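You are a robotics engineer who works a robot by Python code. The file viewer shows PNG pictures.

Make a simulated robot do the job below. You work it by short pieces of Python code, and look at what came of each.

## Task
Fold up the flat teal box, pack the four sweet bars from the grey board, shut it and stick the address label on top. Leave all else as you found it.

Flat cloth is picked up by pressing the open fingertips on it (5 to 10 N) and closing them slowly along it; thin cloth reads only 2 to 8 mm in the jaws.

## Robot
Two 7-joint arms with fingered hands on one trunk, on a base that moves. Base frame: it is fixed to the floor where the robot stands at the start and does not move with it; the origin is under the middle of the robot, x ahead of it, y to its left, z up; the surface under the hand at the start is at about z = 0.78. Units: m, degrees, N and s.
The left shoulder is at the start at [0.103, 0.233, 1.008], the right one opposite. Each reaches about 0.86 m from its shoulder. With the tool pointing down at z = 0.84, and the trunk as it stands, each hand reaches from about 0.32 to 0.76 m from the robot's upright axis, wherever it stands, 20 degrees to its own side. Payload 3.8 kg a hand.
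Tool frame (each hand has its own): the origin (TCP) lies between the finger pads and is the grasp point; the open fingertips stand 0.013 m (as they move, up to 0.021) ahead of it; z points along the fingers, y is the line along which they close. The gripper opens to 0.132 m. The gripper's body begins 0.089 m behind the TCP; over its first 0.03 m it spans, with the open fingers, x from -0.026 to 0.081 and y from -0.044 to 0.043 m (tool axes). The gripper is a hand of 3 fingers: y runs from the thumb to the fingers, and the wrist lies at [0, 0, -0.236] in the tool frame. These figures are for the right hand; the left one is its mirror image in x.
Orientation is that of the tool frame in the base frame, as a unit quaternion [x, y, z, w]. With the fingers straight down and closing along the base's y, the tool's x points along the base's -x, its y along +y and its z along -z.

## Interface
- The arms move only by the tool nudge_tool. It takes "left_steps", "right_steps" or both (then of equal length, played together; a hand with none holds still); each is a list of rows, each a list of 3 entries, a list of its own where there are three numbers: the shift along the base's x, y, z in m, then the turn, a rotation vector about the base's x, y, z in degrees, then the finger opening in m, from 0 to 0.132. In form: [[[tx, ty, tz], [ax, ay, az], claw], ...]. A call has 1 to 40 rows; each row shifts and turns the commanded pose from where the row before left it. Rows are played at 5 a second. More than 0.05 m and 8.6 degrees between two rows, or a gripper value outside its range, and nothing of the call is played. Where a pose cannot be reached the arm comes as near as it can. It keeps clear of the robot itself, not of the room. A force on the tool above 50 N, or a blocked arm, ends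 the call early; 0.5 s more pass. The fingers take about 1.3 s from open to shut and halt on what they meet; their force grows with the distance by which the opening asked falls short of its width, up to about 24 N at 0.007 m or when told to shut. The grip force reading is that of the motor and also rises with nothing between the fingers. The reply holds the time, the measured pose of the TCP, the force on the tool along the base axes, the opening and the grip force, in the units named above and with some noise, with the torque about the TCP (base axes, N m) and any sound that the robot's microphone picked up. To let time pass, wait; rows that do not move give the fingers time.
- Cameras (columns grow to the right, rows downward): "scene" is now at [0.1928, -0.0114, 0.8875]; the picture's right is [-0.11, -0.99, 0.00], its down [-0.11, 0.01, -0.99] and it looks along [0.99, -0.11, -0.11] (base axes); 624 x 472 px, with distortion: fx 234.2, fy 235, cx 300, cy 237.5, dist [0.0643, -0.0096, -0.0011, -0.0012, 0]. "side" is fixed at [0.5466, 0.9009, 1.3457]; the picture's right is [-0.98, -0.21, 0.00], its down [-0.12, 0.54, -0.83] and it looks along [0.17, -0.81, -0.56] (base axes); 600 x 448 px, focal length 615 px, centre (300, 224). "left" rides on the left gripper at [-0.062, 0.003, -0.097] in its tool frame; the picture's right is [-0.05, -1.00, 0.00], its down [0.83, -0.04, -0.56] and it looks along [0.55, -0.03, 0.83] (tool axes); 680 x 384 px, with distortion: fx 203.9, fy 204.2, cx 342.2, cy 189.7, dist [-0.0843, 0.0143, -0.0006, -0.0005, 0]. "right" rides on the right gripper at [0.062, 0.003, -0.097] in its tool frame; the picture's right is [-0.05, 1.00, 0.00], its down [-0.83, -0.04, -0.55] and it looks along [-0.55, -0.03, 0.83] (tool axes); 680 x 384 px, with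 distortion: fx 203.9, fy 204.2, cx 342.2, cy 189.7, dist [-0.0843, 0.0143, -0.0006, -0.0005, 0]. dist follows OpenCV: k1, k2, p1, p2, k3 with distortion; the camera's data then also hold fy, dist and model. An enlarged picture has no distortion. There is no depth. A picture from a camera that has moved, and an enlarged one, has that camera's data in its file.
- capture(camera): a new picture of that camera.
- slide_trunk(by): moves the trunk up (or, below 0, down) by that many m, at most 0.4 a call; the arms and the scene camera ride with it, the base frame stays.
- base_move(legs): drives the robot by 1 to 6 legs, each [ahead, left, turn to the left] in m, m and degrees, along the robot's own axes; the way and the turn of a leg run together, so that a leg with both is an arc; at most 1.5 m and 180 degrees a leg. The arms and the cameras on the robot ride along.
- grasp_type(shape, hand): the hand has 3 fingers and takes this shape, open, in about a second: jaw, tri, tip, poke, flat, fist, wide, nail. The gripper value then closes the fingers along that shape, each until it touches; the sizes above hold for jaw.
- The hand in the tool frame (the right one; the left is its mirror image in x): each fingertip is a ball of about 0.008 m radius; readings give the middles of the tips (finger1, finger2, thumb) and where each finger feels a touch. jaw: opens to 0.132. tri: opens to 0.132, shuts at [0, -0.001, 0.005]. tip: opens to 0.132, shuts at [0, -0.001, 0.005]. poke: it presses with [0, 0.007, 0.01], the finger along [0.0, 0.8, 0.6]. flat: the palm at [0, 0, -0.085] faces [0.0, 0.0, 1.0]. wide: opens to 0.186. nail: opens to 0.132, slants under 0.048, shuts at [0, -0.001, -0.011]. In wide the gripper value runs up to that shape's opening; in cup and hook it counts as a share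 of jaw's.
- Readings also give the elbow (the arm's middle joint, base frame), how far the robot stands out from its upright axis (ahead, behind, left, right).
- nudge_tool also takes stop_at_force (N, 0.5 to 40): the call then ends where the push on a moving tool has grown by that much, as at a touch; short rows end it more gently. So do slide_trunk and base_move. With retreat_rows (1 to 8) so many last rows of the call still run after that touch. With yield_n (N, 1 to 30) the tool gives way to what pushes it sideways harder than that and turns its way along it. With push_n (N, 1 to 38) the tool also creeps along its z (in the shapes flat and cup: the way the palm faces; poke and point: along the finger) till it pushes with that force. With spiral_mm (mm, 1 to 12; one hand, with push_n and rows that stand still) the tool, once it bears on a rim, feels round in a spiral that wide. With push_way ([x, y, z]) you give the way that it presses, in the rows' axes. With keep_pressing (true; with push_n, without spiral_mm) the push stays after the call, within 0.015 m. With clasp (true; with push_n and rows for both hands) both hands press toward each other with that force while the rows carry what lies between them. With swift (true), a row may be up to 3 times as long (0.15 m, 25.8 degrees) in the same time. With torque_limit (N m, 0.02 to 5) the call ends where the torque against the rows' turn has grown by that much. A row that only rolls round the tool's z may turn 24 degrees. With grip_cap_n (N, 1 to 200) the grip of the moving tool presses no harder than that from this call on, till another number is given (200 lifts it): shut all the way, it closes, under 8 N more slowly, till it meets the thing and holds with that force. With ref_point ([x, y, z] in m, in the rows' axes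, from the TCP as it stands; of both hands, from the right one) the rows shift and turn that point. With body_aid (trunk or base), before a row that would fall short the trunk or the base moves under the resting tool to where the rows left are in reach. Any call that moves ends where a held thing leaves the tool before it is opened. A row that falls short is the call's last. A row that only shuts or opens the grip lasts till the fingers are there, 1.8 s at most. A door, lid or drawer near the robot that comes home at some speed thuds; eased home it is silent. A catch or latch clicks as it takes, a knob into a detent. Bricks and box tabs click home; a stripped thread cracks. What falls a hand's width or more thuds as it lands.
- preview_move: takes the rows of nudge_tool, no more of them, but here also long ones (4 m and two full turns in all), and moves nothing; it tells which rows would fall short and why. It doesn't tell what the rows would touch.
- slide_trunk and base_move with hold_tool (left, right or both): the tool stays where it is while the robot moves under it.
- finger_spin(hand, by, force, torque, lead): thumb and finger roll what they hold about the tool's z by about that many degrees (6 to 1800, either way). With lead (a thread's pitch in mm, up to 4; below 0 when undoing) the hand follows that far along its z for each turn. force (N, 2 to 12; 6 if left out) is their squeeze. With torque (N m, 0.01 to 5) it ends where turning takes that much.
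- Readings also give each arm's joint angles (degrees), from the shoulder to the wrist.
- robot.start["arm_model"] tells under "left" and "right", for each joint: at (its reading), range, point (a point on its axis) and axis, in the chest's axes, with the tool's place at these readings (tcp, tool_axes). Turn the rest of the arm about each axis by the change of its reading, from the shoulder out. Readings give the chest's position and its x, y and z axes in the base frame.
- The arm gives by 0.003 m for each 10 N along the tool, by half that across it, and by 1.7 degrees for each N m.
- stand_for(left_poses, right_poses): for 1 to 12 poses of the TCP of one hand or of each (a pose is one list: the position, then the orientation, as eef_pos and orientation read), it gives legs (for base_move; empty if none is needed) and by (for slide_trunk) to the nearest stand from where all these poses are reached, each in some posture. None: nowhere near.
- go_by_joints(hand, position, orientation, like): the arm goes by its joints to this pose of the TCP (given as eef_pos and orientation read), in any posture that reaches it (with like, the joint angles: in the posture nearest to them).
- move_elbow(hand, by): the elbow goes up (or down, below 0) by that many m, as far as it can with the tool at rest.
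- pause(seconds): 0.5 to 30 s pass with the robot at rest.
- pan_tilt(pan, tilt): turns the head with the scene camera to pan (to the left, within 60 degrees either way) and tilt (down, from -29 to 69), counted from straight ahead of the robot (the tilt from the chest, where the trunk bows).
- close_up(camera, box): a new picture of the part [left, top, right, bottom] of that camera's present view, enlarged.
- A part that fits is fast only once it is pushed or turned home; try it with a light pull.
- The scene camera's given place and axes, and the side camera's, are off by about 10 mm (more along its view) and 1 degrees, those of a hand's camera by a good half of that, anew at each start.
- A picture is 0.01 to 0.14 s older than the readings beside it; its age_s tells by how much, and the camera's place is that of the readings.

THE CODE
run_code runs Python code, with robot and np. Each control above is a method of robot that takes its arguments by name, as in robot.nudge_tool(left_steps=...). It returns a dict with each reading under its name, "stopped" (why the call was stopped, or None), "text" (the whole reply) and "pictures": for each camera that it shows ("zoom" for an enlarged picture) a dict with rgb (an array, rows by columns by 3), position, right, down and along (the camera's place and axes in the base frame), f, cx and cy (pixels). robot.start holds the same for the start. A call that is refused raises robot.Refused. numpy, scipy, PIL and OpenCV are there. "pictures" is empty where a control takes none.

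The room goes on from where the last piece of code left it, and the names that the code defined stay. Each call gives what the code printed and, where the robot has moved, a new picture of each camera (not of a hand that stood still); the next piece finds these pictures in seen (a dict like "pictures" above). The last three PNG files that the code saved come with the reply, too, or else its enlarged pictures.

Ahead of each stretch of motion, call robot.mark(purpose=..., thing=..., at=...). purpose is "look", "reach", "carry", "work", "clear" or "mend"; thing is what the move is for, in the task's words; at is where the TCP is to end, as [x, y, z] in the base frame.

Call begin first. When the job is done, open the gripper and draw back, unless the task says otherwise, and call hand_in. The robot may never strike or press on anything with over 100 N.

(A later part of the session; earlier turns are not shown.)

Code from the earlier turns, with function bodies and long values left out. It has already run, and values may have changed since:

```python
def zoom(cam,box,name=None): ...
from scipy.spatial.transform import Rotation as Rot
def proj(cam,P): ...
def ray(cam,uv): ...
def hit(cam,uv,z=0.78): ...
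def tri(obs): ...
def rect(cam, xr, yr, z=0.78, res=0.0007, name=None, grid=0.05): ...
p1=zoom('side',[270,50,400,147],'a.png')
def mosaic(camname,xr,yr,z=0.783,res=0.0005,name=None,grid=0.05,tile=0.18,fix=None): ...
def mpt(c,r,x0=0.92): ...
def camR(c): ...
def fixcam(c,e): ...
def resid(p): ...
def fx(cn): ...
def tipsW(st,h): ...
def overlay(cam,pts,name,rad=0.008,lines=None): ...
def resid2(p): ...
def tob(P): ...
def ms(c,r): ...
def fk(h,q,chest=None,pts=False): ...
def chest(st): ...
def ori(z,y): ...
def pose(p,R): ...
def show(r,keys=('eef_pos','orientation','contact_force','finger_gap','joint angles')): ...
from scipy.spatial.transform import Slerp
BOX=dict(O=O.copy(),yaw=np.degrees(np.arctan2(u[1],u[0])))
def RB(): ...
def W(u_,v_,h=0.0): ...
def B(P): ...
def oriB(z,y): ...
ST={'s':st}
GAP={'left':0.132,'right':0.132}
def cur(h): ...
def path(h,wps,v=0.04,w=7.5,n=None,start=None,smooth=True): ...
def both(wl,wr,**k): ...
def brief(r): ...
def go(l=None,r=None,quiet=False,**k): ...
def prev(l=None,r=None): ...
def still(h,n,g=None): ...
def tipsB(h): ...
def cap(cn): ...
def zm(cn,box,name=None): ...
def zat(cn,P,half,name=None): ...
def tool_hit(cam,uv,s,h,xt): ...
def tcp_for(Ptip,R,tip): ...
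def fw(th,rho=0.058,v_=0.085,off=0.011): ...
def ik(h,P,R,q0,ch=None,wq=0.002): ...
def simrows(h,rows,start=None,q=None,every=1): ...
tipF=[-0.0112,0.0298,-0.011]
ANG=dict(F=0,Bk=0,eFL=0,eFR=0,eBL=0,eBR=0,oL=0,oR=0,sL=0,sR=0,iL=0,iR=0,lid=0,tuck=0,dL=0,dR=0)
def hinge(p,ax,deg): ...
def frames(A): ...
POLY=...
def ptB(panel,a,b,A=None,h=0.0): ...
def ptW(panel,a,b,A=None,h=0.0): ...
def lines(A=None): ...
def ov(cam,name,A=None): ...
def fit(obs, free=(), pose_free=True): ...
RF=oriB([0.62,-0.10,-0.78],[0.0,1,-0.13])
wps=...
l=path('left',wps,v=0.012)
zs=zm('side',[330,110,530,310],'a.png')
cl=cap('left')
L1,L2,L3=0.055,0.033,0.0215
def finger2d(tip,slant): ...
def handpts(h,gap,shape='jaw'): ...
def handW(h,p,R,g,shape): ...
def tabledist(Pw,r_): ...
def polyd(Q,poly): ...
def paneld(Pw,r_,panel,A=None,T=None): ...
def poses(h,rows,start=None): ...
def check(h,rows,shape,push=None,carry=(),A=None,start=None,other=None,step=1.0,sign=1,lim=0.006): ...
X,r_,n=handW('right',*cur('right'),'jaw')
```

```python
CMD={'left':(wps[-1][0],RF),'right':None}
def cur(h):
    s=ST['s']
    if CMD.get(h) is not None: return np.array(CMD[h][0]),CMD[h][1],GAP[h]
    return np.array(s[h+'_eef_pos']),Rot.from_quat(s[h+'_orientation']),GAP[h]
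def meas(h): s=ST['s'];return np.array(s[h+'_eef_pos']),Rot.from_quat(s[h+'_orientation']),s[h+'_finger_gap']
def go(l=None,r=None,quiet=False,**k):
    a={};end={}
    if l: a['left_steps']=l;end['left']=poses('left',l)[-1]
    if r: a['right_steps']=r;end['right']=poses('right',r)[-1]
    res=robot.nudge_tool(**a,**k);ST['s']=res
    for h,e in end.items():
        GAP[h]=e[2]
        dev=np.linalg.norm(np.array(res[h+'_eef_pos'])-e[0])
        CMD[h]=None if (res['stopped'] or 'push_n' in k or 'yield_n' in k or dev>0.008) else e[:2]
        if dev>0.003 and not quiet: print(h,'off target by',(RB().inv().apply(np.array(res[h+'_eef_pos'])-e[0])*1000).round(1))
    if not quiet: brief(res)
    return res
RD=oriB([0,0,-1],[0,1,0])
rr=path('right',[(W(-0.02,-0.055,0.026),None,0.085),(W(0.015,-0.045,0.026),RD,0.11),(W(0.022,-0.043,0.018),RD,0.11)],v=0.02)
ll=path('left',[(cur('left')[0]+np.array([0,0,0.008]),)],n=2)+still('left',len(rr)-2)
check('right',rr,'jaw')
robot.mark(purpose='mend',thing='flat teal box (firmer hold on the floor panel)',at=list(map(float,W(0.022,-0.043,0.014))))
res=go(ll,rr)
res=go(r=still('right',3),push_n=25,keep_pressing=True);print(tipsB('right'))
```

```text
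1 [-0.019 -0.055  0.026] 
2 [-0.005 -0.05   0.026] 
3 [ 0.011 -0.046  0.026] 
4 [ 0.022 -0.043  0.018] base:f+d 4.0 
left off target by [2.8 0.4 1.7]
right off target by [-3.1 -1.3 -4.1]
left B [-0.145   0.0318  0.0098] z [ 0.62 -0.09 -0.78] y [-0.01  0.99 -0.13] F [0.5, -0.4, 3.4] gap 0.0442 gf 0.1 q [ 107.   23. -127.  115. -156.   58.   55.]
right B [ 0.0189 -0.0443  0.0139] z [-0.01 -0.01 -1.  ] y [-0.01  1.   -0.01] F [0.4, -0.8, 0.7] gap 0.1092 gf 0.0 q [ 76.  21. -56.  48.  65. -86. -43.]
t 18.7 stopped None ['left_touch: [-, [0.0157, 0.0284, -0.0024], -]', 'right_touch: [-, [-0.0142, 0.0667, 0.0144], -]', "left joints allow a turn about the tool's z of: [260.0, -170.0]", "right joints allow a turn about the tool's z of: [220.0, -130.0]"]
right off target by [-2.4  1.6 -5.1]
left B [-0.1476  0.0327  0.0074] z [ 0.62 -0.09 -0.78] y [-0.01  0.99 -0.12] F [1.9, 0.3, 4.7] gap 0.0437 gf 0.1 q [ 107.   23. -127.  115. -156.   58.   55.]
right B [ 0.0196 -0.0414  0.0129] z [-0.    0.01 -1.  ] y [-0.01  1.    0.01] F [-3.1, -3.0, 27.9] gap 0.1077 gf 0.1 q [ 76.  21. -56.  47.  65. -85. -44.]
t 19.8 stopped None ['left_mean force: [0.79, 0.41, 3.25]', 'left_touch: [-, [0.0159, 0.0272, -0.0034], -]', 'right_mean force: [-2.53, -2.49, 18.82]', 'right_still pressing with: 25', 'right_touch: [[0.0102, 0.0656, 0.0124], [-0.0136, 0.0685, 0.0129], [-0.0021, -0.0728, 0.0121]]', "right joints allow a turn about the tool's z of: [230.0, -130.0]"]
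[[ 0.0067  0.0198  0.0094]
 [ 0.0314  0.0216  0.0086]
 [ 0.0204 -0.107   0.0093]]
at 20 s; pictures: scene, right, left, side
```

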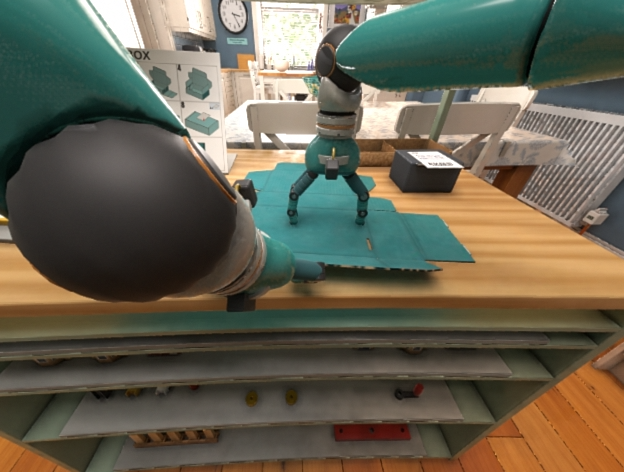

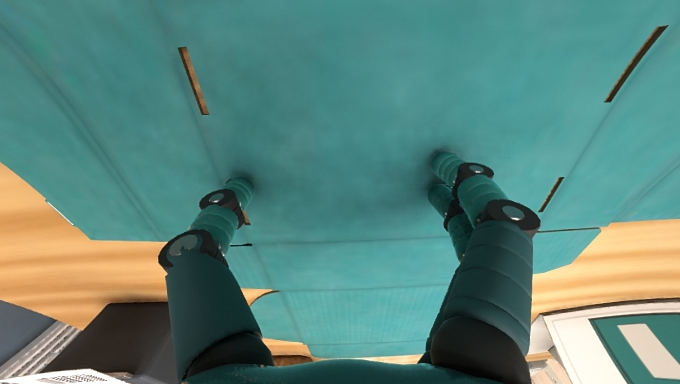

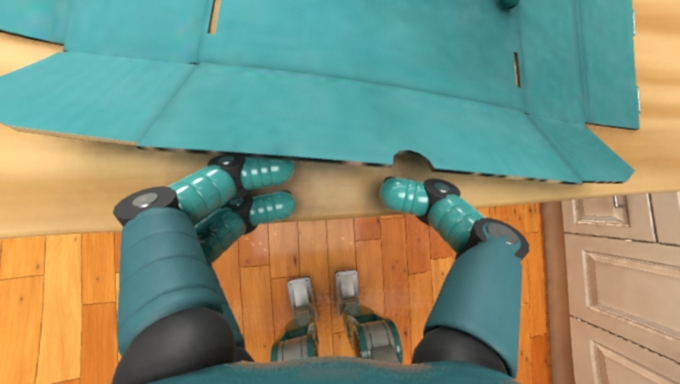

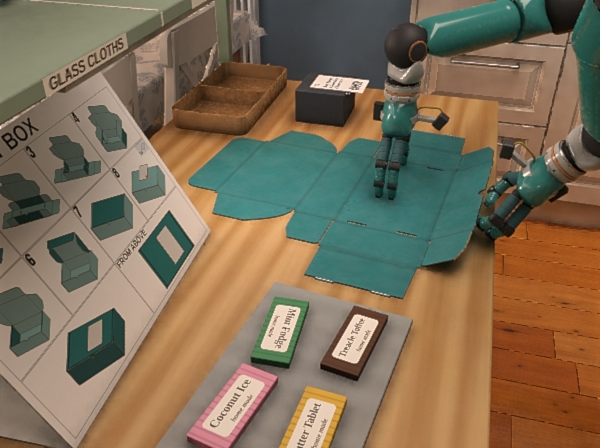

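```python
wps=[(tcp_for(fw(t,rho=rho,v_=0.068,off=0.012),RF,tipF),) for t,rho in ((38,0.061),(55,0.057),(75,0.056),(95,0.056),(110,0.056),(122,0.056))]
l=path('left',wps,v=0.012)
oth=handW('right',*meas('right'),'jaw')
check('left',l,'nail',push='F',carry=('F','eFL','eFR'),other=oth);prev(l)
```

```text
1 [-0.139  0.036  0.014] F=37 f-m@F(-0.154,0.092) TABLE f+d 5.3 
2 [-0.131  0.037  0.021] F=46 f-m@F(-0.150,0.093) 
3 [-0.123  0.036  0.028] F=56 f-d@F(-0.137,0.069) 
4 [-0.114  0.036  0.035] F=67 f-d@F(-0.137,0.069) 
5 [-0.104  0.036  0.04 ] F=77 f-d@F(-0.137,0.069) 
6 [-0.094  0.036  0.044] F=88 f-d@F(-0.137,0.069) 
7 [-0.083  0.036  0.045] F=99 f-d@F(-0.137,0.069) 
8 [-0.072  0.036  0.045] F=109 f-d@F(-0.138,0.069) 
9 [-0.061  0.036  0.042] F=120 f-d@F(-0.137,0.069) 
9 every row is in reach
left fingertips at the last pose, as now bent (base frame): [[0.529, 0.029, 0.837], [0.51, 0.031, 0.822], [0.509, -0.031, 0.838]]
at 20 s; pictures: scene, side
```

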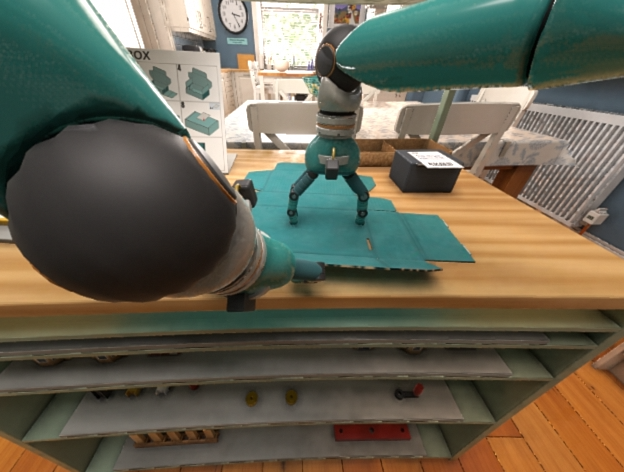

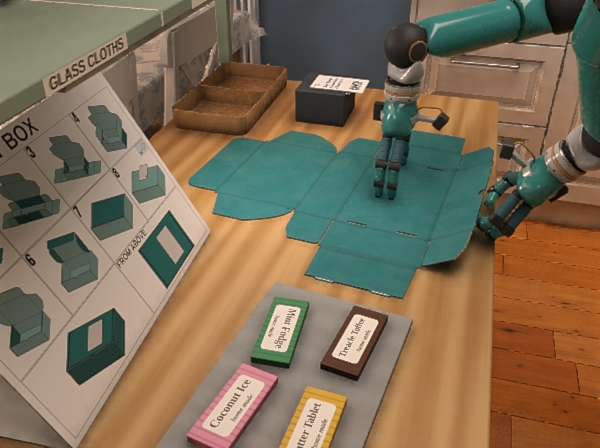

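```python
robot.mark(purpose='work',thing='flat teal box (front wall)',at=list(map(float,wps[-1][0])))
res=go(l+still('left',3))
print(tipsB('left'))
zs=zm('side',[280,110,520,310]);A=dict(ANG,F=120);ov(zs,'a.png',A)
```

```text
left B [-0.0617  0.0368  0.0439] z [ 0.62 -0.09 -0.78] y [-0.01  0.99 -0.12] F [-4.5, 0.3, 1.1] gap 0.0435 gf 0.0 q [ 111.   26. -125.  103. -146.   44.   42.]
right B [ 0.0208 -0.0424  0.0123] z [ 0.    0.01 -1.  ] y [-0.    1.    0.01] F [-4.0, -3.0, 25.1] gap 0.1095 gf 0.0 q [ 76.  21. -56.  48.  65. -85. -43.]
t 22.7 stopped None ['left_mean force: [-3.22, 1.37, 0.71]', 'left_touch: [[-0.0164, 0.0258, -0.0037], -, -]', 'right_mean force: [-3.63, -3.4, 26.67]', 'right_still pressing with: 25', 'right_touch: [[0.0146, 0.0663, 0.0128], [-0.0101, 0.0677, 0.0136], [0.0017, -0.0694, 0.012]]', "left joints allow a turn about the tool's z of: [250.0, -200.0]"]
[[-0.0585  0.0683  0.0553]
 [-0.0779  0.0673  0.0418]
 [-0.069   0.0063  0.0563]]
at 23 s; pictures: scene, left, side, a.png
```

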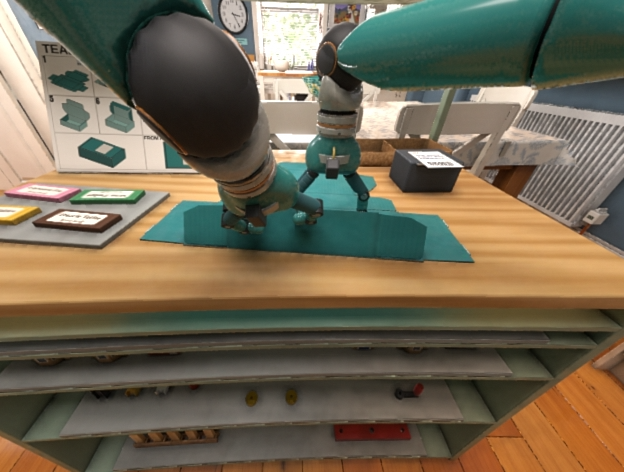

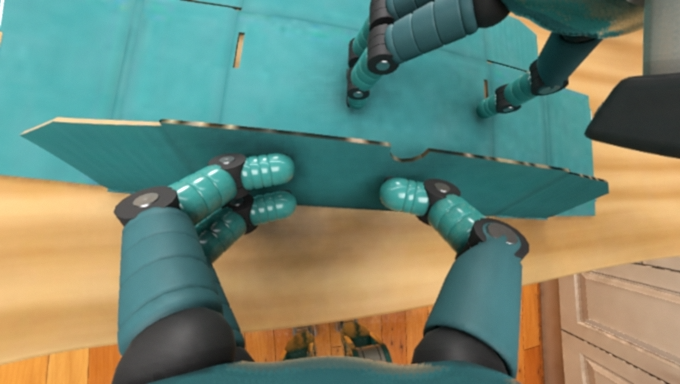

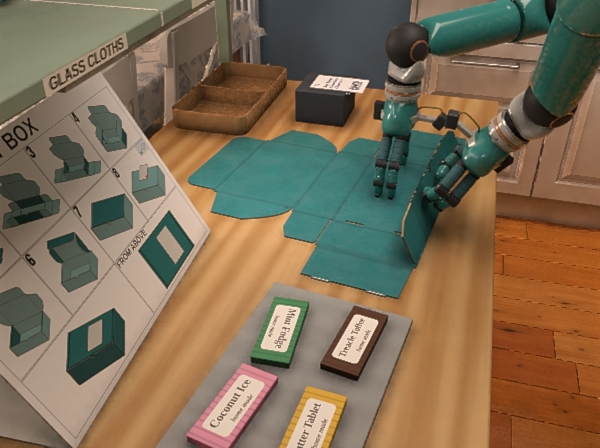

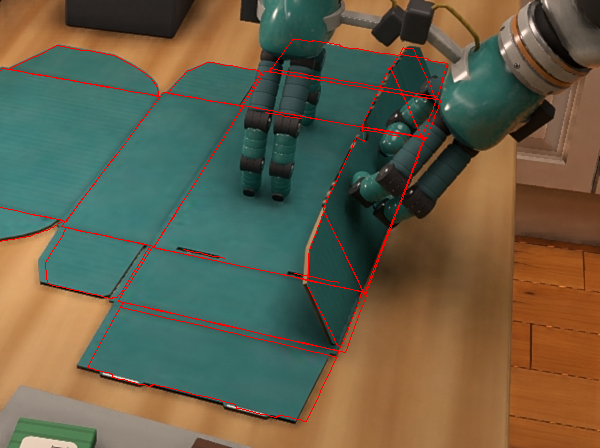

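```python
cl=cap('left');ANG['F']=118
fit([(zs,(78,365),'iL',.073,.2737),(zs,(295,420),'iL',-.073,.2737),(zs,(198,251),'base',.042,.1167),(zs,(292,39),'iR',.073,-.2737),(zs,(56,45),'dR',.278,-.176),(zs,(40,283),'eBL',.134,.1945),(cl,(160,121),'F',-.151,.1205),(cl,(21,132),'eFL',-.134,.1945),(cl,(607,182),'eFR',-.134,-.1945)],free=['F'])
wps=[(tcp_for(fw(t,rho=rho,v_=vv,off=0.012),RF,tipF),) for t,rho,vv in ((95,0.058,0.07),(72,0.07,0.08))]
l=path('left',wps,v=0.016)
robot.mark(purpose='clear',thing='flat teal box (front wall)',at=list(map(float,wps[-1][0])))
res=go(l+still('left',1))
zs=zm('side',[280,110,520,310]);A=dict(ANG,F=90);ov(zs,'a.png',A);ov(cap('left'),'b.png',A)
```

```text
O [ 0.5771 -0.048 ] yaw -9.94 {'F': 116.9} res mm [0.6 1.  1.4 1.3 1.3 0.8 1.3 1.1 3.6]
left B [-0.1116  0.0494  0.0518] z [ 0.62 -0.09 -0.78] y [-0.02  0.99 -0.13] F [-0.6, 1.3, -0.9] gap 0.0436 gf 0.0 q [ 112.   31. -125.  114. -151.   51.   47.]
right B [ 0.0173 -0.0435  0.0122] z [-0.  0. -1.] y [-0.01  1.    0.  ] F [-3.4, -3.1, 25.7] gap 0.1087 gf 0.0 q [ 76.  21. -56.  47.  65. -85. -43.]
t 25.0 stopped None ['left_touch: [[-0.0174, 0.0267, -0.003], -, -]', 'right_still pressing with: 25', 'right_touch: [[0.0109, 0.0661, 0.0131], [-0.0112, 0.0682, 0.0134], [-0.0013, -0.0705, 0.0134]]', "left joints allow a turn about the tool's z of: [250.0, -200.0]"]
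at 25 s; pictures: scene, left, side, a.png, b.png
```

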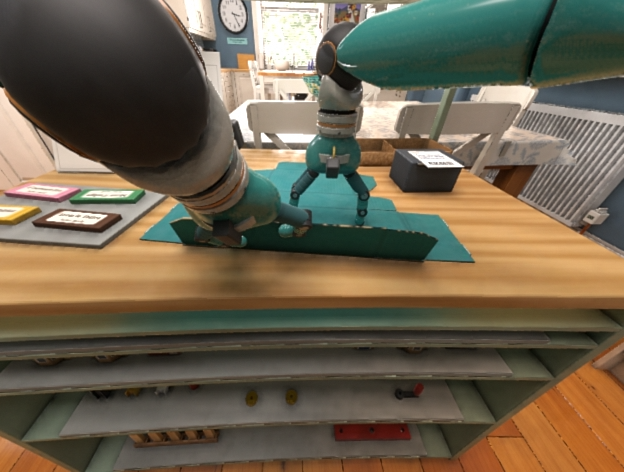

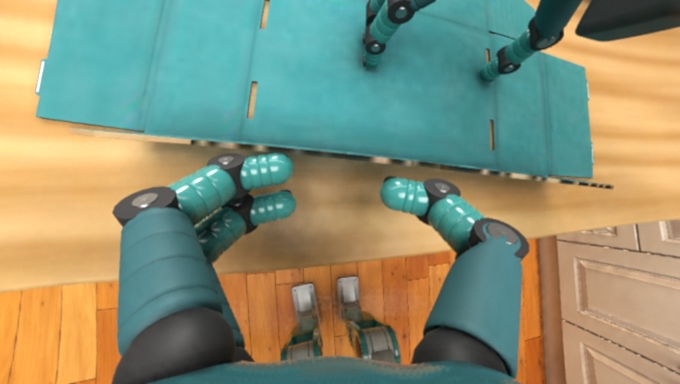

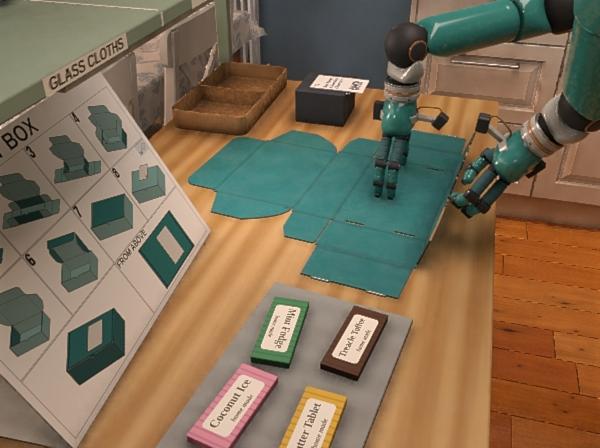

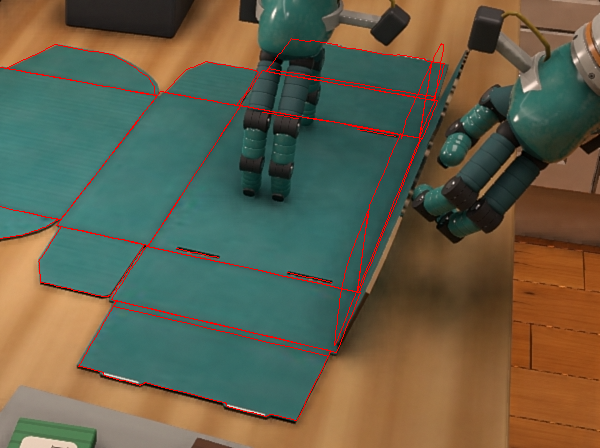

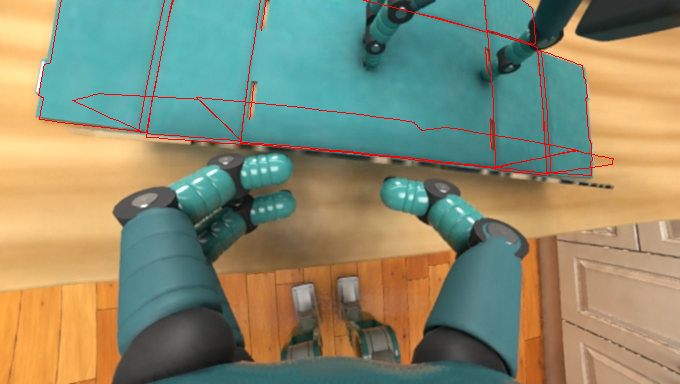

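```python
ANG['F']=72
def RFt(t):
    f=np.clip((t-110)/45,0,1);return oriB([0.62-0.2*f,-0.10-0.06*f,-0.78-0.12*f],[0,1,-0.13-0.04*f])
wps=[(tcp_for(fw(t,rho=rho,v_=vv,off=0.012),RFt(t),tipF),RFt(t)) for t,rho,vv in ((90,0.06,0.085),(110,0.058,0.088),(128,0.059,0.09),(143,0.06,0.09),(156,0.061,0.09))]
l=path('left',wps,v=0.016)
oth=handW('right',*meas('right'),'jaw')
check('left',l,'nail',push='F',carry=('F','eFL','eFR'),other=oth);prev(l)
for t in (130,145,160): print(t,paneld(*oth[:2],'F',dict(ANG,F=t)).min())
```

```text
1 [-0.1    0.052  0.049] F=84 f-d@F(-0.143,0.084) 
2 [-0.085  0.055  0.048] F=97 f-d@F(-0.140,0.087) 
3 [-0.071  0.057  0.047] F=110 f-d@F(-0.139,0.089) 
4 [-0.057  0.058  0.044] F=125 f-d@F(-0.140,0.091) 
5 [-0.044  0.058  0.037] F=140 f-d@F(-0.141,0.091) 
6 [-0.034  0.058  0.026] F=154 f-d@F(-0.142,0.091) 
6 every row is in reach
left fingertips at the last pose, as now bent (base frame): [[0.568, 0.046, 0.819], [0.546, 0.049, 0.809], [0.546, -0.013, 0.825]]
130 0.02580186102721804
145 0.01379578138151394
160 0.006615862012190617
at 25 s; pictures: scene, side
```

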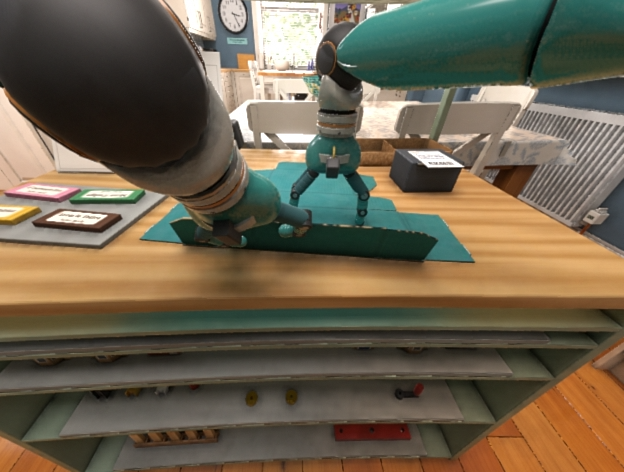

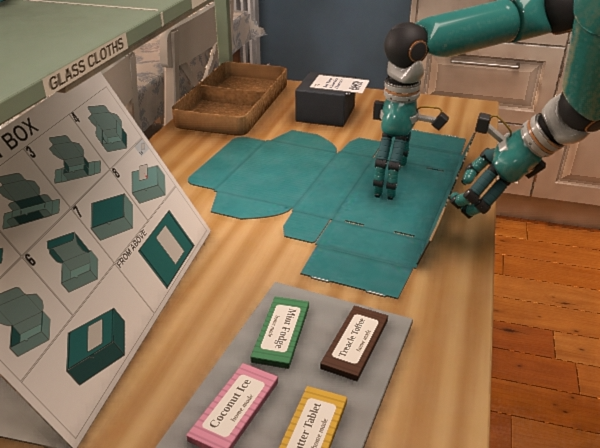

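```python
wps=[(tcp_for(fw(t,rho=rho,v_=vv,off=0.012),RFt(t),tipF),RFt(t)) for t,rho,vv in ((90,0.06,0.085),(110,0.058,0.088),(128,0.059,0.09),(140,0.06,0.09),(150,0.061,0.09))]
l=path('left',wps,v=0.016)
robot.mark(purpose='work',thing='flat teal box (over-fold the front wall)',at=list(map(float,wps[-1][0])))
res=go(l+still('left',4))
for k in range(2):
    r=robot.pause(seconds=1.5);ST['s']=r;print(r['time'],r.get('left_mean force'),r['left_contact_force'])
zs=zm('side',[280,110,520,310]);A=dict(ANG,F=147);ov(zs,'a.png',A);cl=cap('left');ov(cl,'b.png',A)
```

```text
left off target by [-0.   2.3  3.7]
left B [-0.0375  0.0605  0.035 ] z [ 0.45 -0.14 -0.88] y [-0.01  0.99 -0.16] F [-12.6, 4.2, 10.0] gap 0.0436 gf 0.0 q [ 111.   29. -126.   90. -115.   26.   10.]
right B [ 0.0174 -0.0426  0.012 ] z [ 0.01  0.01 -1.  ] y [-0.01  1.    0.01] F [0.4, -1.8, 22.6] gap 0.1094 gf 0.2 q [ 76.  21. -56.  48.  64. -85. -43.]
t 27.5 stopped None ['left_mean force: [-11.58, 3.35, 9.77]', 'left_touch: [[-0.0162, 0.0254, -0.0039], -, -]', 'right_mean force: [1.65, -1.34, 23.15]', 'right_still pressing with: 25', 'right_touch: [[0.015, 0.068, 0.0119], [-0.0088, 0.0668, 0.013], [0.003, -0.0697, 0.0111]]', "left joints allow a turn about the tool's z of: [220.0, -230.0]"]
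29.1 [-12.28, 2.53, 11.22] [-12.3, 1.2, 11.5]
30.6 [-12.27, 1.38, 10.37] [-12.1, 1.0, 10.6]
at 31 s; pictures: scene, left, side, a.png, b.png
```

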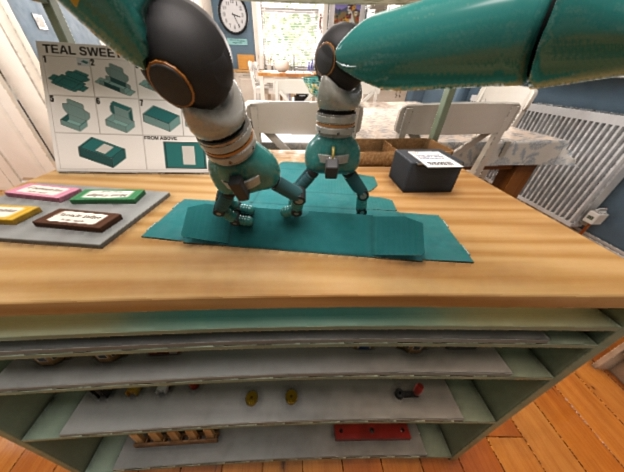

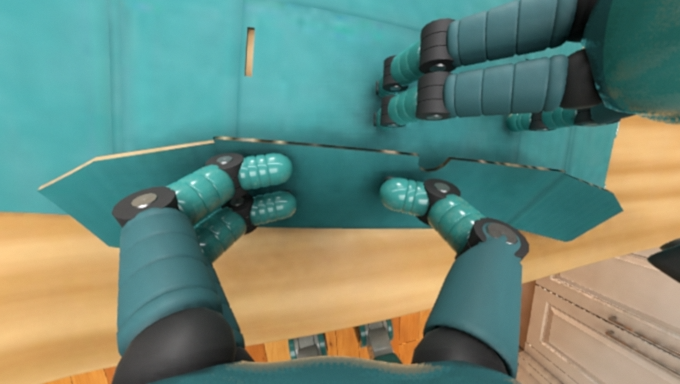

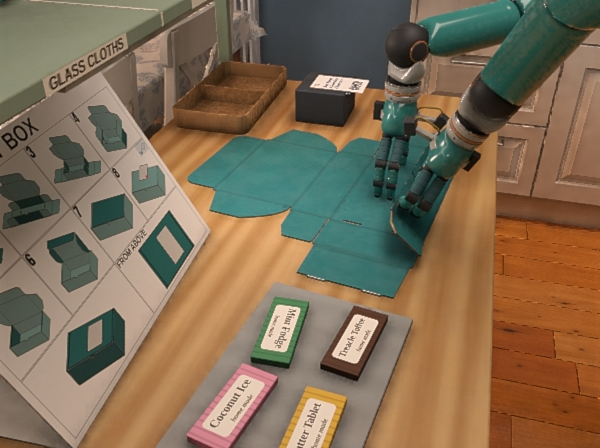

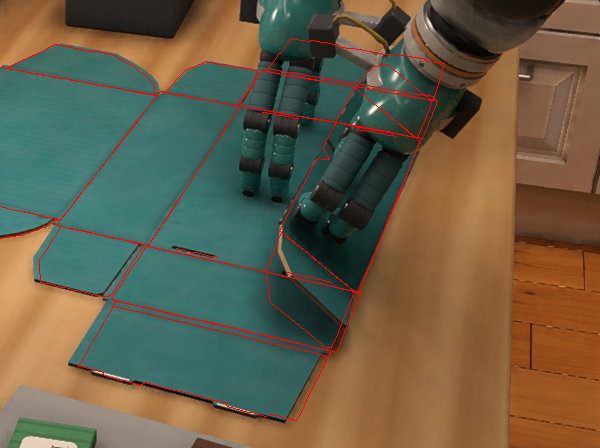

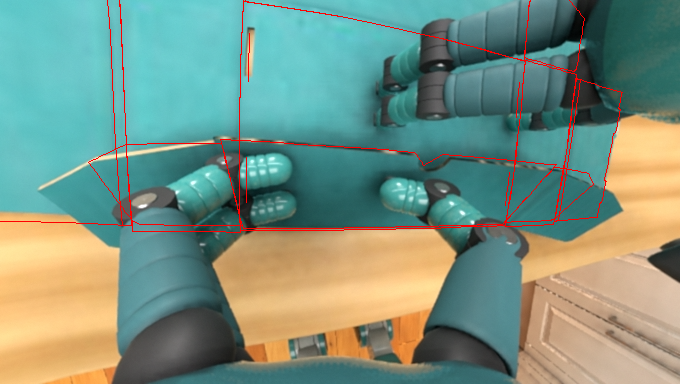

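```python
ANG.update(F=140,eFL=-15,eFR=-15)
fit([(zs,(69,362),'iL',.073,.2737),(zs,(287,418),'iL',-.073,.2737),(zs,(193,250),'base',.042,.1167),(zs,(56,44),'dR',.278,-.176),(zs,(34,278),'eBL',.134,.1945),(zs,(285,272),'eFL',-.134,.1945),(cl,(213,137),'F',-.151,.1205),(cl,(38,188),'eFL',-.134,.1945),(cl,(621,208),'eFR',-.134,-.1945)],free=['F','eFL','eFR'])
wps=[(tcp_for(fw(t,rho=rho,v_=vv,off=0.012),RFt(t),tipF),RFt(t)) for t,rho,vv in ((125,0.06,0.09),(100,0.06,0.09),(75,0.07,0.09),(66,0.085,0.09))]
l=path('left',wps,v=0.02)
robot.mark(purpose='clear',thing='flat teal box (front wall)',at=list(map(float,wps[-1][0])))
res=go(l+still('left',1))
zs=zm('side',[280,110,520,310]);A=dict(ANG,F=85,eFL=0,eFR=0);ov(zs,'a.png',A);cl=cap('left');ov(cl,'b.png',A)
```

```text
O [ 0.5796 -0.048 ] yaw -10.88 {'F': 142.9, 'eFL': -18.9, 'eFR': -20.0} res mm [0.4 1.5 1.5 1.4 0.7 3.8 1.5 1.  1. ]
left B [-0.124   0.0588  0.0607] z [ 0.62 -0.1  -0.78] y [ 0.    0.99 -0.13] F [0.4, -0.5, 0.2] gap 0.0435 gf 0.0 q [ 105.   39. -117.  118. -151.   55.   35.]
right B [ 0.0152 -0.0426  0.0114] z [-0.  0. -1.] y [-0.03  1.    0.  ] F [-1.0, -2.6, 26.5] gap 0.1111 gf 0.0 q [ 76.  21. -56.  47.  65. -85. -43.]
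t 32.4 stopped None ['right_still pressing with: 25', 'right_touch: [[0.0116, 0.0684, 0.0131], [-0.0123, 0.068, 0.0122], [0.0001, -0.0715, 0.0129]]', "left joints allow a turn about the tool's z of: [250.0, -200.0]"]
at 32 s; pictures: scene, left, side, a.png, b.png
```

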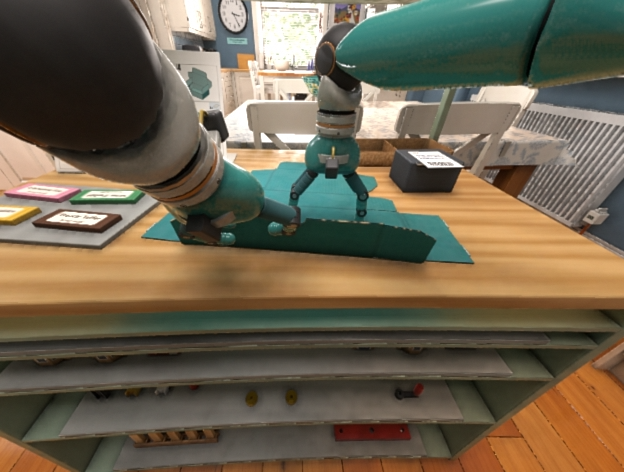

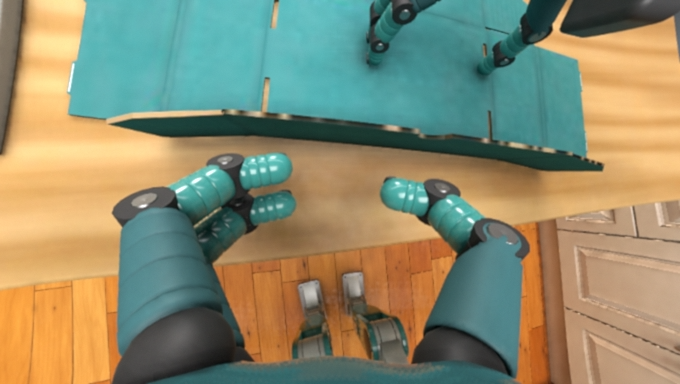

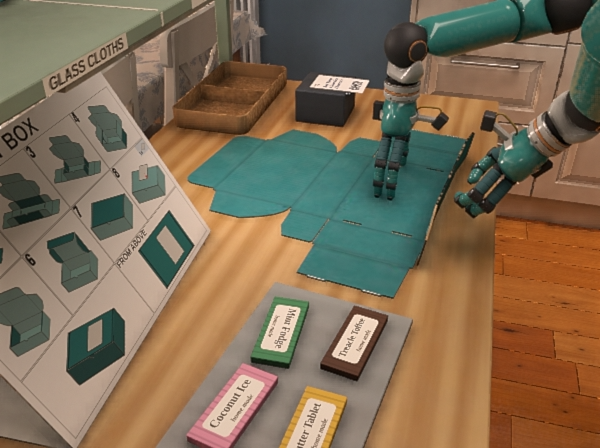

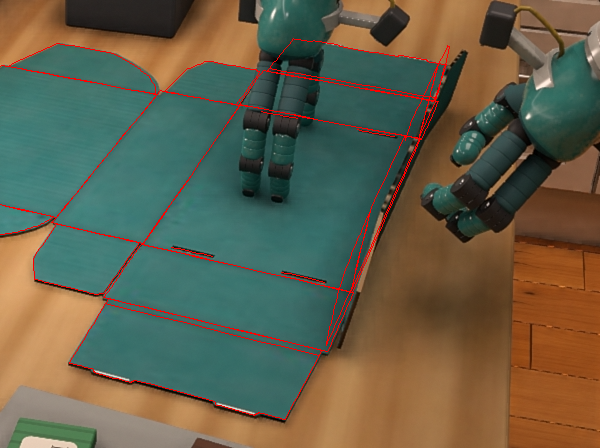

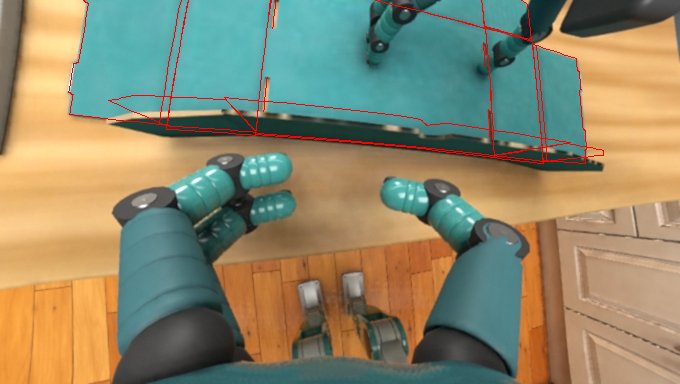

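```python
ANG.update(F=80,eFL=-5,eFR=-5)
fit([(zs,(69,362),'iL',.073,.2737),(zs,(286,419),'iL',-.073,.2737),(zs,(193,250),'base',.042,.1167),(zs,(304,277),'base',-.042,.1167),(zs,(56,44),'dR',.278,-.176),(zs,(34,278),'eBL',.134,.1945),(zs,(462,50),'eFR',-.134,-.1945),(cl,(221,110),'F',-.151,.1205),(cl,(106,120),'eFL',-.134,.1945),(cl,(603,164),'eFR',-.134,-.1945)],free=['F','eFL','eFR'])
print(tipsB('right'))
sd=cap('side');sc=cap('scene')
z1=zm('side',[140,260,440,448],'a.png');z2=zm('scene',[0,160,200,260],'b.png');z3=zm('scene',[330,120,500,220],'c.png')
```

```text
O [ 0.5794 -0.0479] yaw -10.81 {'F': 79.9, 'eFL': -4.8, 'eFR': -3.8} res mm [0.7 0.3 1.3 0.6 1.2 0.9 1.1 0.8 0.7 1.3]
[[ 0.002   0.0199  0.0063]
 [ 0.0256  0.0198  0.0068]
 [ 0.0166 -0.1074  0.0067]]
at 32 s; pictures: a.png, b.png, c.png
```

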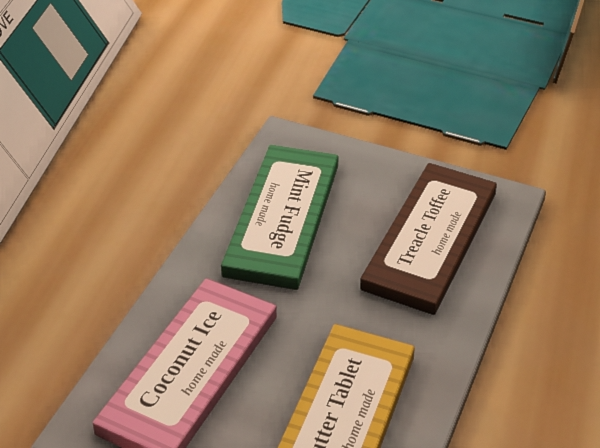

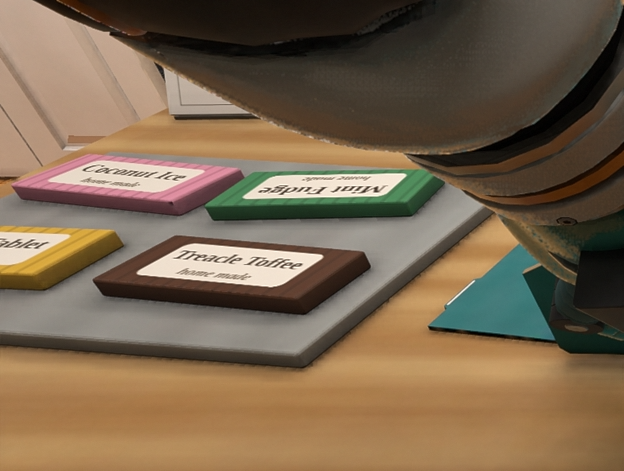

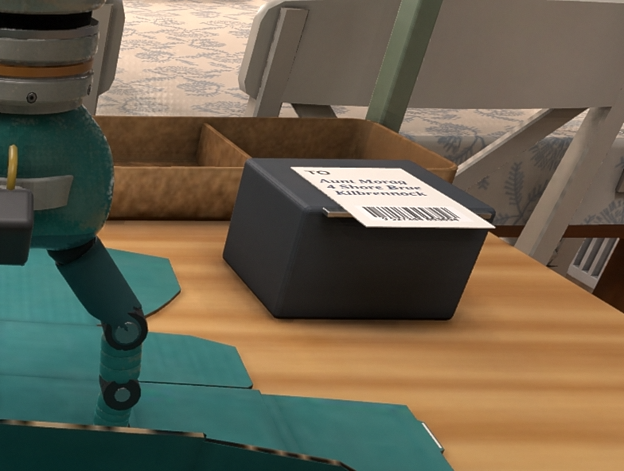

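```python
def T2(*o):
    P,e=tri(list(o));return P,round(max(e)*1000,1)
print('board corner near-right top',T2((z1,(545,188)),(z2,(303,352))), hit(z1,(545,188),0.788), hit(z1,(270,115),0.788))
print('brown',[T2((z1,a),(z2,b)) for a,b in [((496,182),(311,296)),((429,162),(366,251)),((436,301),(93,279)),((362,277),(180,235))]])
print('green',[T2((z1,a),(z2,b)) for a,b in [((339,155),(411,199)),((299,277),(206,205)),((221,266),(250,172))]])
print('pink',[T2((z1,a),(z2,b)) for a,b in [((276,306),(176,199)),((207,278),(243,168))]])
print('yellow',[T2((z1,a),(z2,b)) for a,b in [((414,345),(41,272)),((334,323),(120,231))]])
p1f=fx('side')(p1)
print('label',[T2((p1f,a),(z3,b)) for a,b in [((185,171),(290,167)),((223,116),(393,166)),((457,141),(495,227)),((423,200),(364,227))]])
print('disp',[T2((p1f,a),(z3,b)) for a,b in [((117,188),(246,160)),((338,355),(277,317)),((118,328),(223,258))]])
```

```text
board corner near-right top (array([0.5308, 0.2785, 0.7884]), 0.2) [0.531  0.2778 0.788 ] [0.7274 0.2416 0.788 ]
brown [(array([0.5637, 0.2889, 0.7979]), 1.0), (array([0.6078, 0.2823, 0.7996]), 0.7), (array([0.5868, 0.4033, 0.8001]), 1.1), (array([0.6328, 0.3925, 0.7992]), 0.6)]
green [(array([0.6686, 0.2862, 0.7994]), 0.5), (array([0.6692, 0.4011, 0.7997]), 0.8), (array([0.7162, 0.4033, 0.8   ]), 1.6)]
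pink [(array([0.6782, 0.4243, 0.7989]), 0.2), (array([0.7229, 0.4124, 0.799 ]), 0.6)]
yellow [(array([0.5957, 0.436 , 0.7988]), 0.2), (array([0.642 , 0.4301, 0.7981]), 0.8)]
label [(array([ 0.7919, -0.3358,  0.8551]), 0.6), (array([ 0.7873, -0.4068,  0.8566]), 0.7), (array([ 0.6729, -0.4037,  0.8543]), 0.5), (array([ 0.6795, -0.3276,  0.8533]), 0.7)]
disp [(array([ 0.8204, -0.3176,  0.8517]), 0.4), (array([ 0.7132, -0.3108,  0.7811]), 0.3), (array([ 0.8202, -0.3186,  0.7804]), 1.2)]
at 32 s; pictures: none, as the robot has not moved
```

```python
_frames0=frames
ANG['tilt']=0.0;PIV={'u':-0.047}
def frames(A):
    T=_frames0(A)
    if A.get('tilt',0):
        H=hinge([PIV['u'],0,-0.003],[0,-1,0],A['tilt']);T={k:H@v_ for k,v_ in T.items()}
    return T
def unload(h,key='_contact_force'):
    p,R,g=meas(h);F=np.array(ST['s'].get(h+'_mean force',ST['s'][h+key]));z=R.apply([0,0,1]);Fz=(F@z)*z
    CMD[h]=(p-Fz*0.0003-(F-Fz)*0.00015,R)
unload('right')
GAP['right']=0.11
RP=oriB([0,0,-1],[1,0,0])
pw=ptB('F',-0.079-0.052,-0.04,h=-0.0015);print(pw)
R0=cur('right')[1]
sl=Slerp([0,1],Rot.concatenate([R0,RP]))
wr=[(W(0.005,-0.043,0.05),sl(0.2),0.09),(W(-0.04,-0.042,0.105),sl(0.6),0.06),(W(-0.082,-0.04,0.103),sl(0.92),0.04),(W(pw[0],-0.04,pw[2]+0.005),RP,0.035)]
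rr=path('right',wr,w=8.2)
check('right',rr,'jaw')
OLD=dict(BOX);NEW=dict(O=np.array([0.456,-0.045]),yaw=-3.8)
BOX.update(NEW)
RL=oriB([0.42,-0.72,-0.55],[0.905,0.33,0.26]);Pw_=W(0.17,0.27,0.09)
BOX.update(OLD)
sl=Slerp([0,1],Rot.concatenate([cur('left')[1],RL]))
wl=[(W(-0.14,0.15,0.115),sl(0.3),0.06),(W(-0.06,0.26,0.12),sl(0.7),0.02),(Pw_,RL,0.0)]
ll=path('left',wl,n=len(rr));print(len(ll),len(rr))
check('left',ll,'jaw');simrows('left',ll,every=3);prev(ll,rr)
```

```text
[-0.0881 -0.04    0.0497]
1 [ 0.012 -0.043  0.025] 
2 [ 0.007 -0.043  0.045] 
3 [ 0.    -0.043  0.061] 
4 [-0.008 -0.043  0.077] 
5 [-0.018 -0.043  0.091] 
6 [-0.029 -0.042  0.101] 
7 [-0.04  -0.042  0.105] 
8 [-0.052 -0.041  0.105] 
9 [-0.065 -0.041  0.105] 
10 [-0.076 -0.04   0.104] 
11 [-0.084 -0.04   0.099] 
12 [-0.088 -0.04   0.055] 
12 12
1 [-0.131  0.086  0.082] 
2 [-0.135  0.112  0.1  ] 
3 [-0.138  0.136  0.112] 
4 [-0.14   0.16   0.116] 
5 [-0.131  0.187  0.117] 
6 [-0.114  0.216  0.119] 
7 [-0.091  0.241  0.12 ] 
8 [-0.068  0.257  0.12 ] 
9 [-0.048  0.262  0.119] 
10 [-0.027  0.266  0.112] 
11 [-0.007  0.268  0.102] 
12 [0.014 0.268 0.09 ] 
1 [ 103.   48. -115.  124. -156.   53.   28.] 0.0 0.0 [0.33 0.36 1.23] [0.33 0.12 1.04]
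4 [  83.   73.  -96.  129. -157.   39.  -11.] 0.0 0.0 [0.24 0.48 1.2 ] [0.33 0.23 1.06]
7 [  82.   80.  -97.  109. -109.    8.  -78.] 0.0 0.0 [0.21 0.51 1.21] [0.41 0.34 1.05]
10 [  98.   65. -124.   82. -149.  -26.  -41.] 0.0 0.0 [0.28 0.44 1.23] [0.49 0.38 1.03]
12 [  92.   52. -126.   57. -149.  -45.  -44.] 0.0 0.0 [0.32 0.4  1.18] [0.56 0.39 1.  ]
12 every row is in reach
left fingertips at the last pose, as now bent (base frame): [[0.67, 0.222, 0.896], [0.671, 0.237, 0.877], [0.612, 0.213, 0.871]]
right fingertips at the last pose, as now bent (base frame): [[0.548, -0.072, 0.827], [0.543, -0.096, 0.828], [0.421, -0.06, 0.83]]
at 32 s; pictures: scene, side
```

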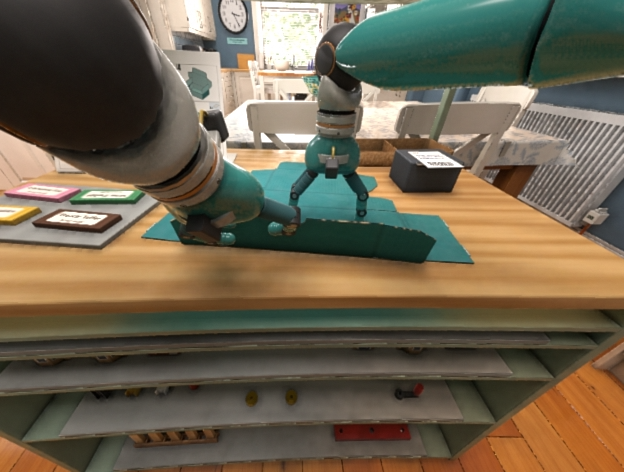

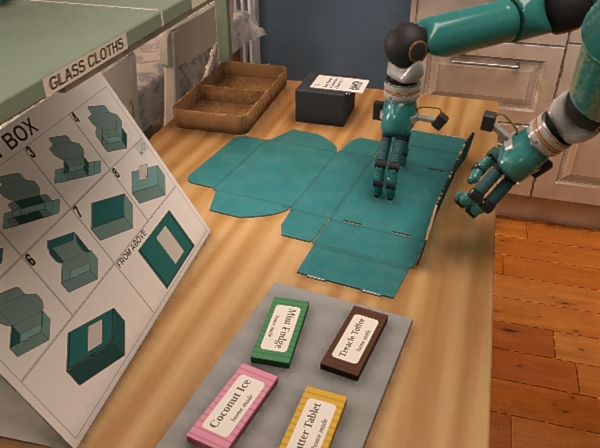

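```python
def rectpoly(c,yaw,a,b):
    R=np.array([[np.cos(yaw),-np.sin(yaw)],[np.sin(yaw),np.cos(yaw)]]);return [np.array(c)+R@np.array(p) for p in[(-a,-b),(a,-b),(a,b),(-a,b)]]
OBST={'board':([(0.531,0.278),(0.727,0.242),(0.79,0.57),(0.59,0.61)],0.788),'bars':([(0.56,0.285),(0.72,0.28),(0.75,0.54),(0.61,0.56)],0.80),'disp':([(0.713,-0.311),(0.822,-0.317),(0.816,-0.43),(0.707,-0.425)],0.855),'label':([(0.68,-0.327),(0.72,-0.33),(0.72,-0.406),(0.672,-0.404)],0.856)}
_td=tabledist
def tabledist(Pw,r_):
    d=_td(Pw,r_)
    for k,(poly,zt) in OBST.items(): d=np.minimum(d,np.hypot(polyd(Pw[:,:2],poly),np.maximum(0,Pw[:,2]-zt))-r_)
    return d
OBST_=OBST
BOX.update(NEW);A=dict(ANG,tilt=0,Bk=16)
def RLd(a,slope): # camera down; a: forward part of z
    s=np.radians(slope);z=np.array([a,-np.cos(s)*np.sqrt(1-a*a),-np.sin(s)*np.sqrt(1-a*a)]);x=np.array([0,-np.sin(s),np.cos(s)])
    return oriB(z,np.cross(z,x))
q=np.array([95,45,-110,70,-80,50,20.])
for a,sl_ in((0.45,40),(0.4,42),(0.3,45)):
    R=RLd(a,sl_);p=W(0.225,0.15,0.022)
    print(a,sl_,[np.round(x,3) for x in ik('left',p,R,q)])
    check('left',still('left',1,0.0),'jaw',push='Bk',carry=('Bk','lid','dL','eBL','tuck'),A=A,start=(p,R,0),lim=0.03)
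BOX.update(OLD)
```

```text
0.45 40 [array([  79.651,   30.13 , -101.415,   31.846,    1.66 ,   38.419,  -27.026]), np.float64(0.0), np.float64(0.005)]
1 [0.225 0.15  0.022] Bk=34 f+p@dL(0.182,0.163) TABLE f-d 1.6 
0.4 42 [array([  80.151,   25.916, -102.312,   22.557,   -2.353,   45.783,  -23.379]), np.float64(0.0), np.float64(0.012)]
1 [0.225 0.15  0.022] Bk=35 f+p@dL(0.185,0.164) TABLE f-d 1.9 
0.3 45 [array([ 80.063,  20.578, -93.361,  11.038, -18.562,  55.297, -17.981]), np.float64(0.006), np.float64(1.913)]
1 [0.225 0.15  0.022] Bk=37 f+p@dL(0.190,0.166) TABLE f-d 2.4
at 32 s; pictures: none, as the robot has not moved
```

```python
def Rhand(a,slope,roll,side=1,camdown=True):
    s=np.radians(slope);z=np.array([a,-side*np.cos(s)*np.sqrt(1-a*a),-np.sin(s)*np.sqrt(1-a*a)]);x=np.array([0,-side*np.sin(s),np.cos(s)])*(1 if camdown else -1)
    return oriB(z,np.cross(z,x))*Rot.from_euler('z',roll,degrees=True)
def reachd(h,p,R):
    sh=fk(h,ST['s'][h+'_joint angles'],chest(ST['s']),True)[2][1];return np.linalg.norm(p-0.236*R.apply([0,0,1])-sh)
BOX.update(NEW);out=[]
X0,r0,n0=handpts('left',0.0,'jaw')
for camdown in (True,False):
  for a in (0.3,0.45,0.6):
    for slope in (20,28,36,44):
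      for roll in (-30,-15,0,15,30):
        R=Rhand(a,slope,roll,1,camdown)
        for uu in (0.225,0.245):
            tips=R.apply([[0.012,0.008,0.005],[-0.012,0.008,0.005]]);tp=tips[tips[:,2].argmax()]
            p=W(uu,0.158,0.05)-tp
            for k in range(3): p=p-np.array([0,0,tabledist(p+R.apply(X0),r0).min()-0.005])
            rd=reachd('left',p,R)
            if rd>0.612: continue
            Pw=p+R.apply(X0)
            for al in range(8,34,1):
                T=frames(dict(ANG,tilt=al,Bk=-7,lid=-3));Tm=T['dL'];q_=(B(p+tp)-Tm[:3,3])@Tm[:3,:3]
                if q_[2]<-0.01 and min(paneld(Pw,r0,pn,T=T).min() for pn in('dL','eBL','lid'))>0: out.append((al,camdown,a,slope,roll,uu,round(rd,3),B(p).round(3),q_.round(3)));break
BOX.update(OLD)
out.sort(key=lambda o:o[0])
for o in [o for o in out if o[1]][:10]+[o for o in out if not o[1]][:6]: print(o)
```

```text
(15, True, 0.6, 36, 15, 0.225, np.float64(0.599), array([0.231, 0.172, 0.026]), array([ 0.229,  0.158, -0.022]))
(15, True, 0.6, 44, 15, 0.245, np.float64(0.606), array([0.251, 0.172, 0.026]), array([ 0.249,  0.158, -0.026]))
(16, True, 0.6, 44, 0, 0.225, np.float64(0.586), array([0.228, 0.173, 0.026]), array([ 0.229,  0.158, -0.026]))
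(16, True, 0.6, 44, 15, 0.225, np.float64(0.588), array([0.231, 0.172, 0.026]), array([ 0.229,  0.158, -0.029]))
(17, True, 0.6, 28, 15, 0.225, np.float64(0.608), array([0.231, 0.172, 0.033]), array([ 0.23 ,  0.158, -0.023]))
(17, True, 0.6, 28, 30, 0.225, np.float64(0.609), array([0.232, 0.171, 0.034]), array([ 0.23 ,  0.158, -0.025]))
(17, True, 0.6, 36, 0, 0.225, np.float64(0.597), array([0.228, 0.172, 0.026]), array([ 0.229,  0.158, -0.029]))
(17, True, 0.6, 36, 30, 0.225, np.float64(0.598), array([0.232, 0.171, 0.03 ]), array([ 0.229,  0.158, -0.031]))
(17, True, 0.6, 44, 0, 0.245, np.float64(0.604), array([0.248, 0.173, 0.026]), array([ 0.249,  0.158, -0.033]))
(18, True, 0.6, 44, -15, 0.225, np.float64(0.584), array([0.226, 0.172, 0.025]), array([ 0.229,  0.158, -0.034]))
(16, False, 0.6, 20, -15, 0.225, np.float64(0.609), array([0.213, 0.159, 0.024]), array([ 0.23 ,  0.158, -0.02 ]))
(17, False, 0.45, 36, -30, 0.225, np.float64(0.609), array([0.211, 0.161, 0.025]), array([ 0.229,  0.158, -0.028]))
(17, False, 0.45, 36, -15, 0.225, np.float64(0.611), array([0.213, 0.163, 0.023]), array([ 0.229,  0.158, -0.028]))
(17, False, 0.6, 20, -30, 0.225, np.float64(0.606), array([0.212, 0.157, 0.026]), array([ 0.23 ,  0.158, -0.026]))
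(17, False, 0.6, 28, -15, 0.225, np.float64(0.596), array([0.213, 0.16 , 0.024]), array([ 0.23 ,  0.158, -0.026]))
(17, False, 0.6, 28, 0, 0.225, np.float64(0.599), array([0.216, 0.163, 0.021]), array([ 0.23 ,  0.158, -0.027]))
at 32 s; pictures: none, as the robot has not moved
```

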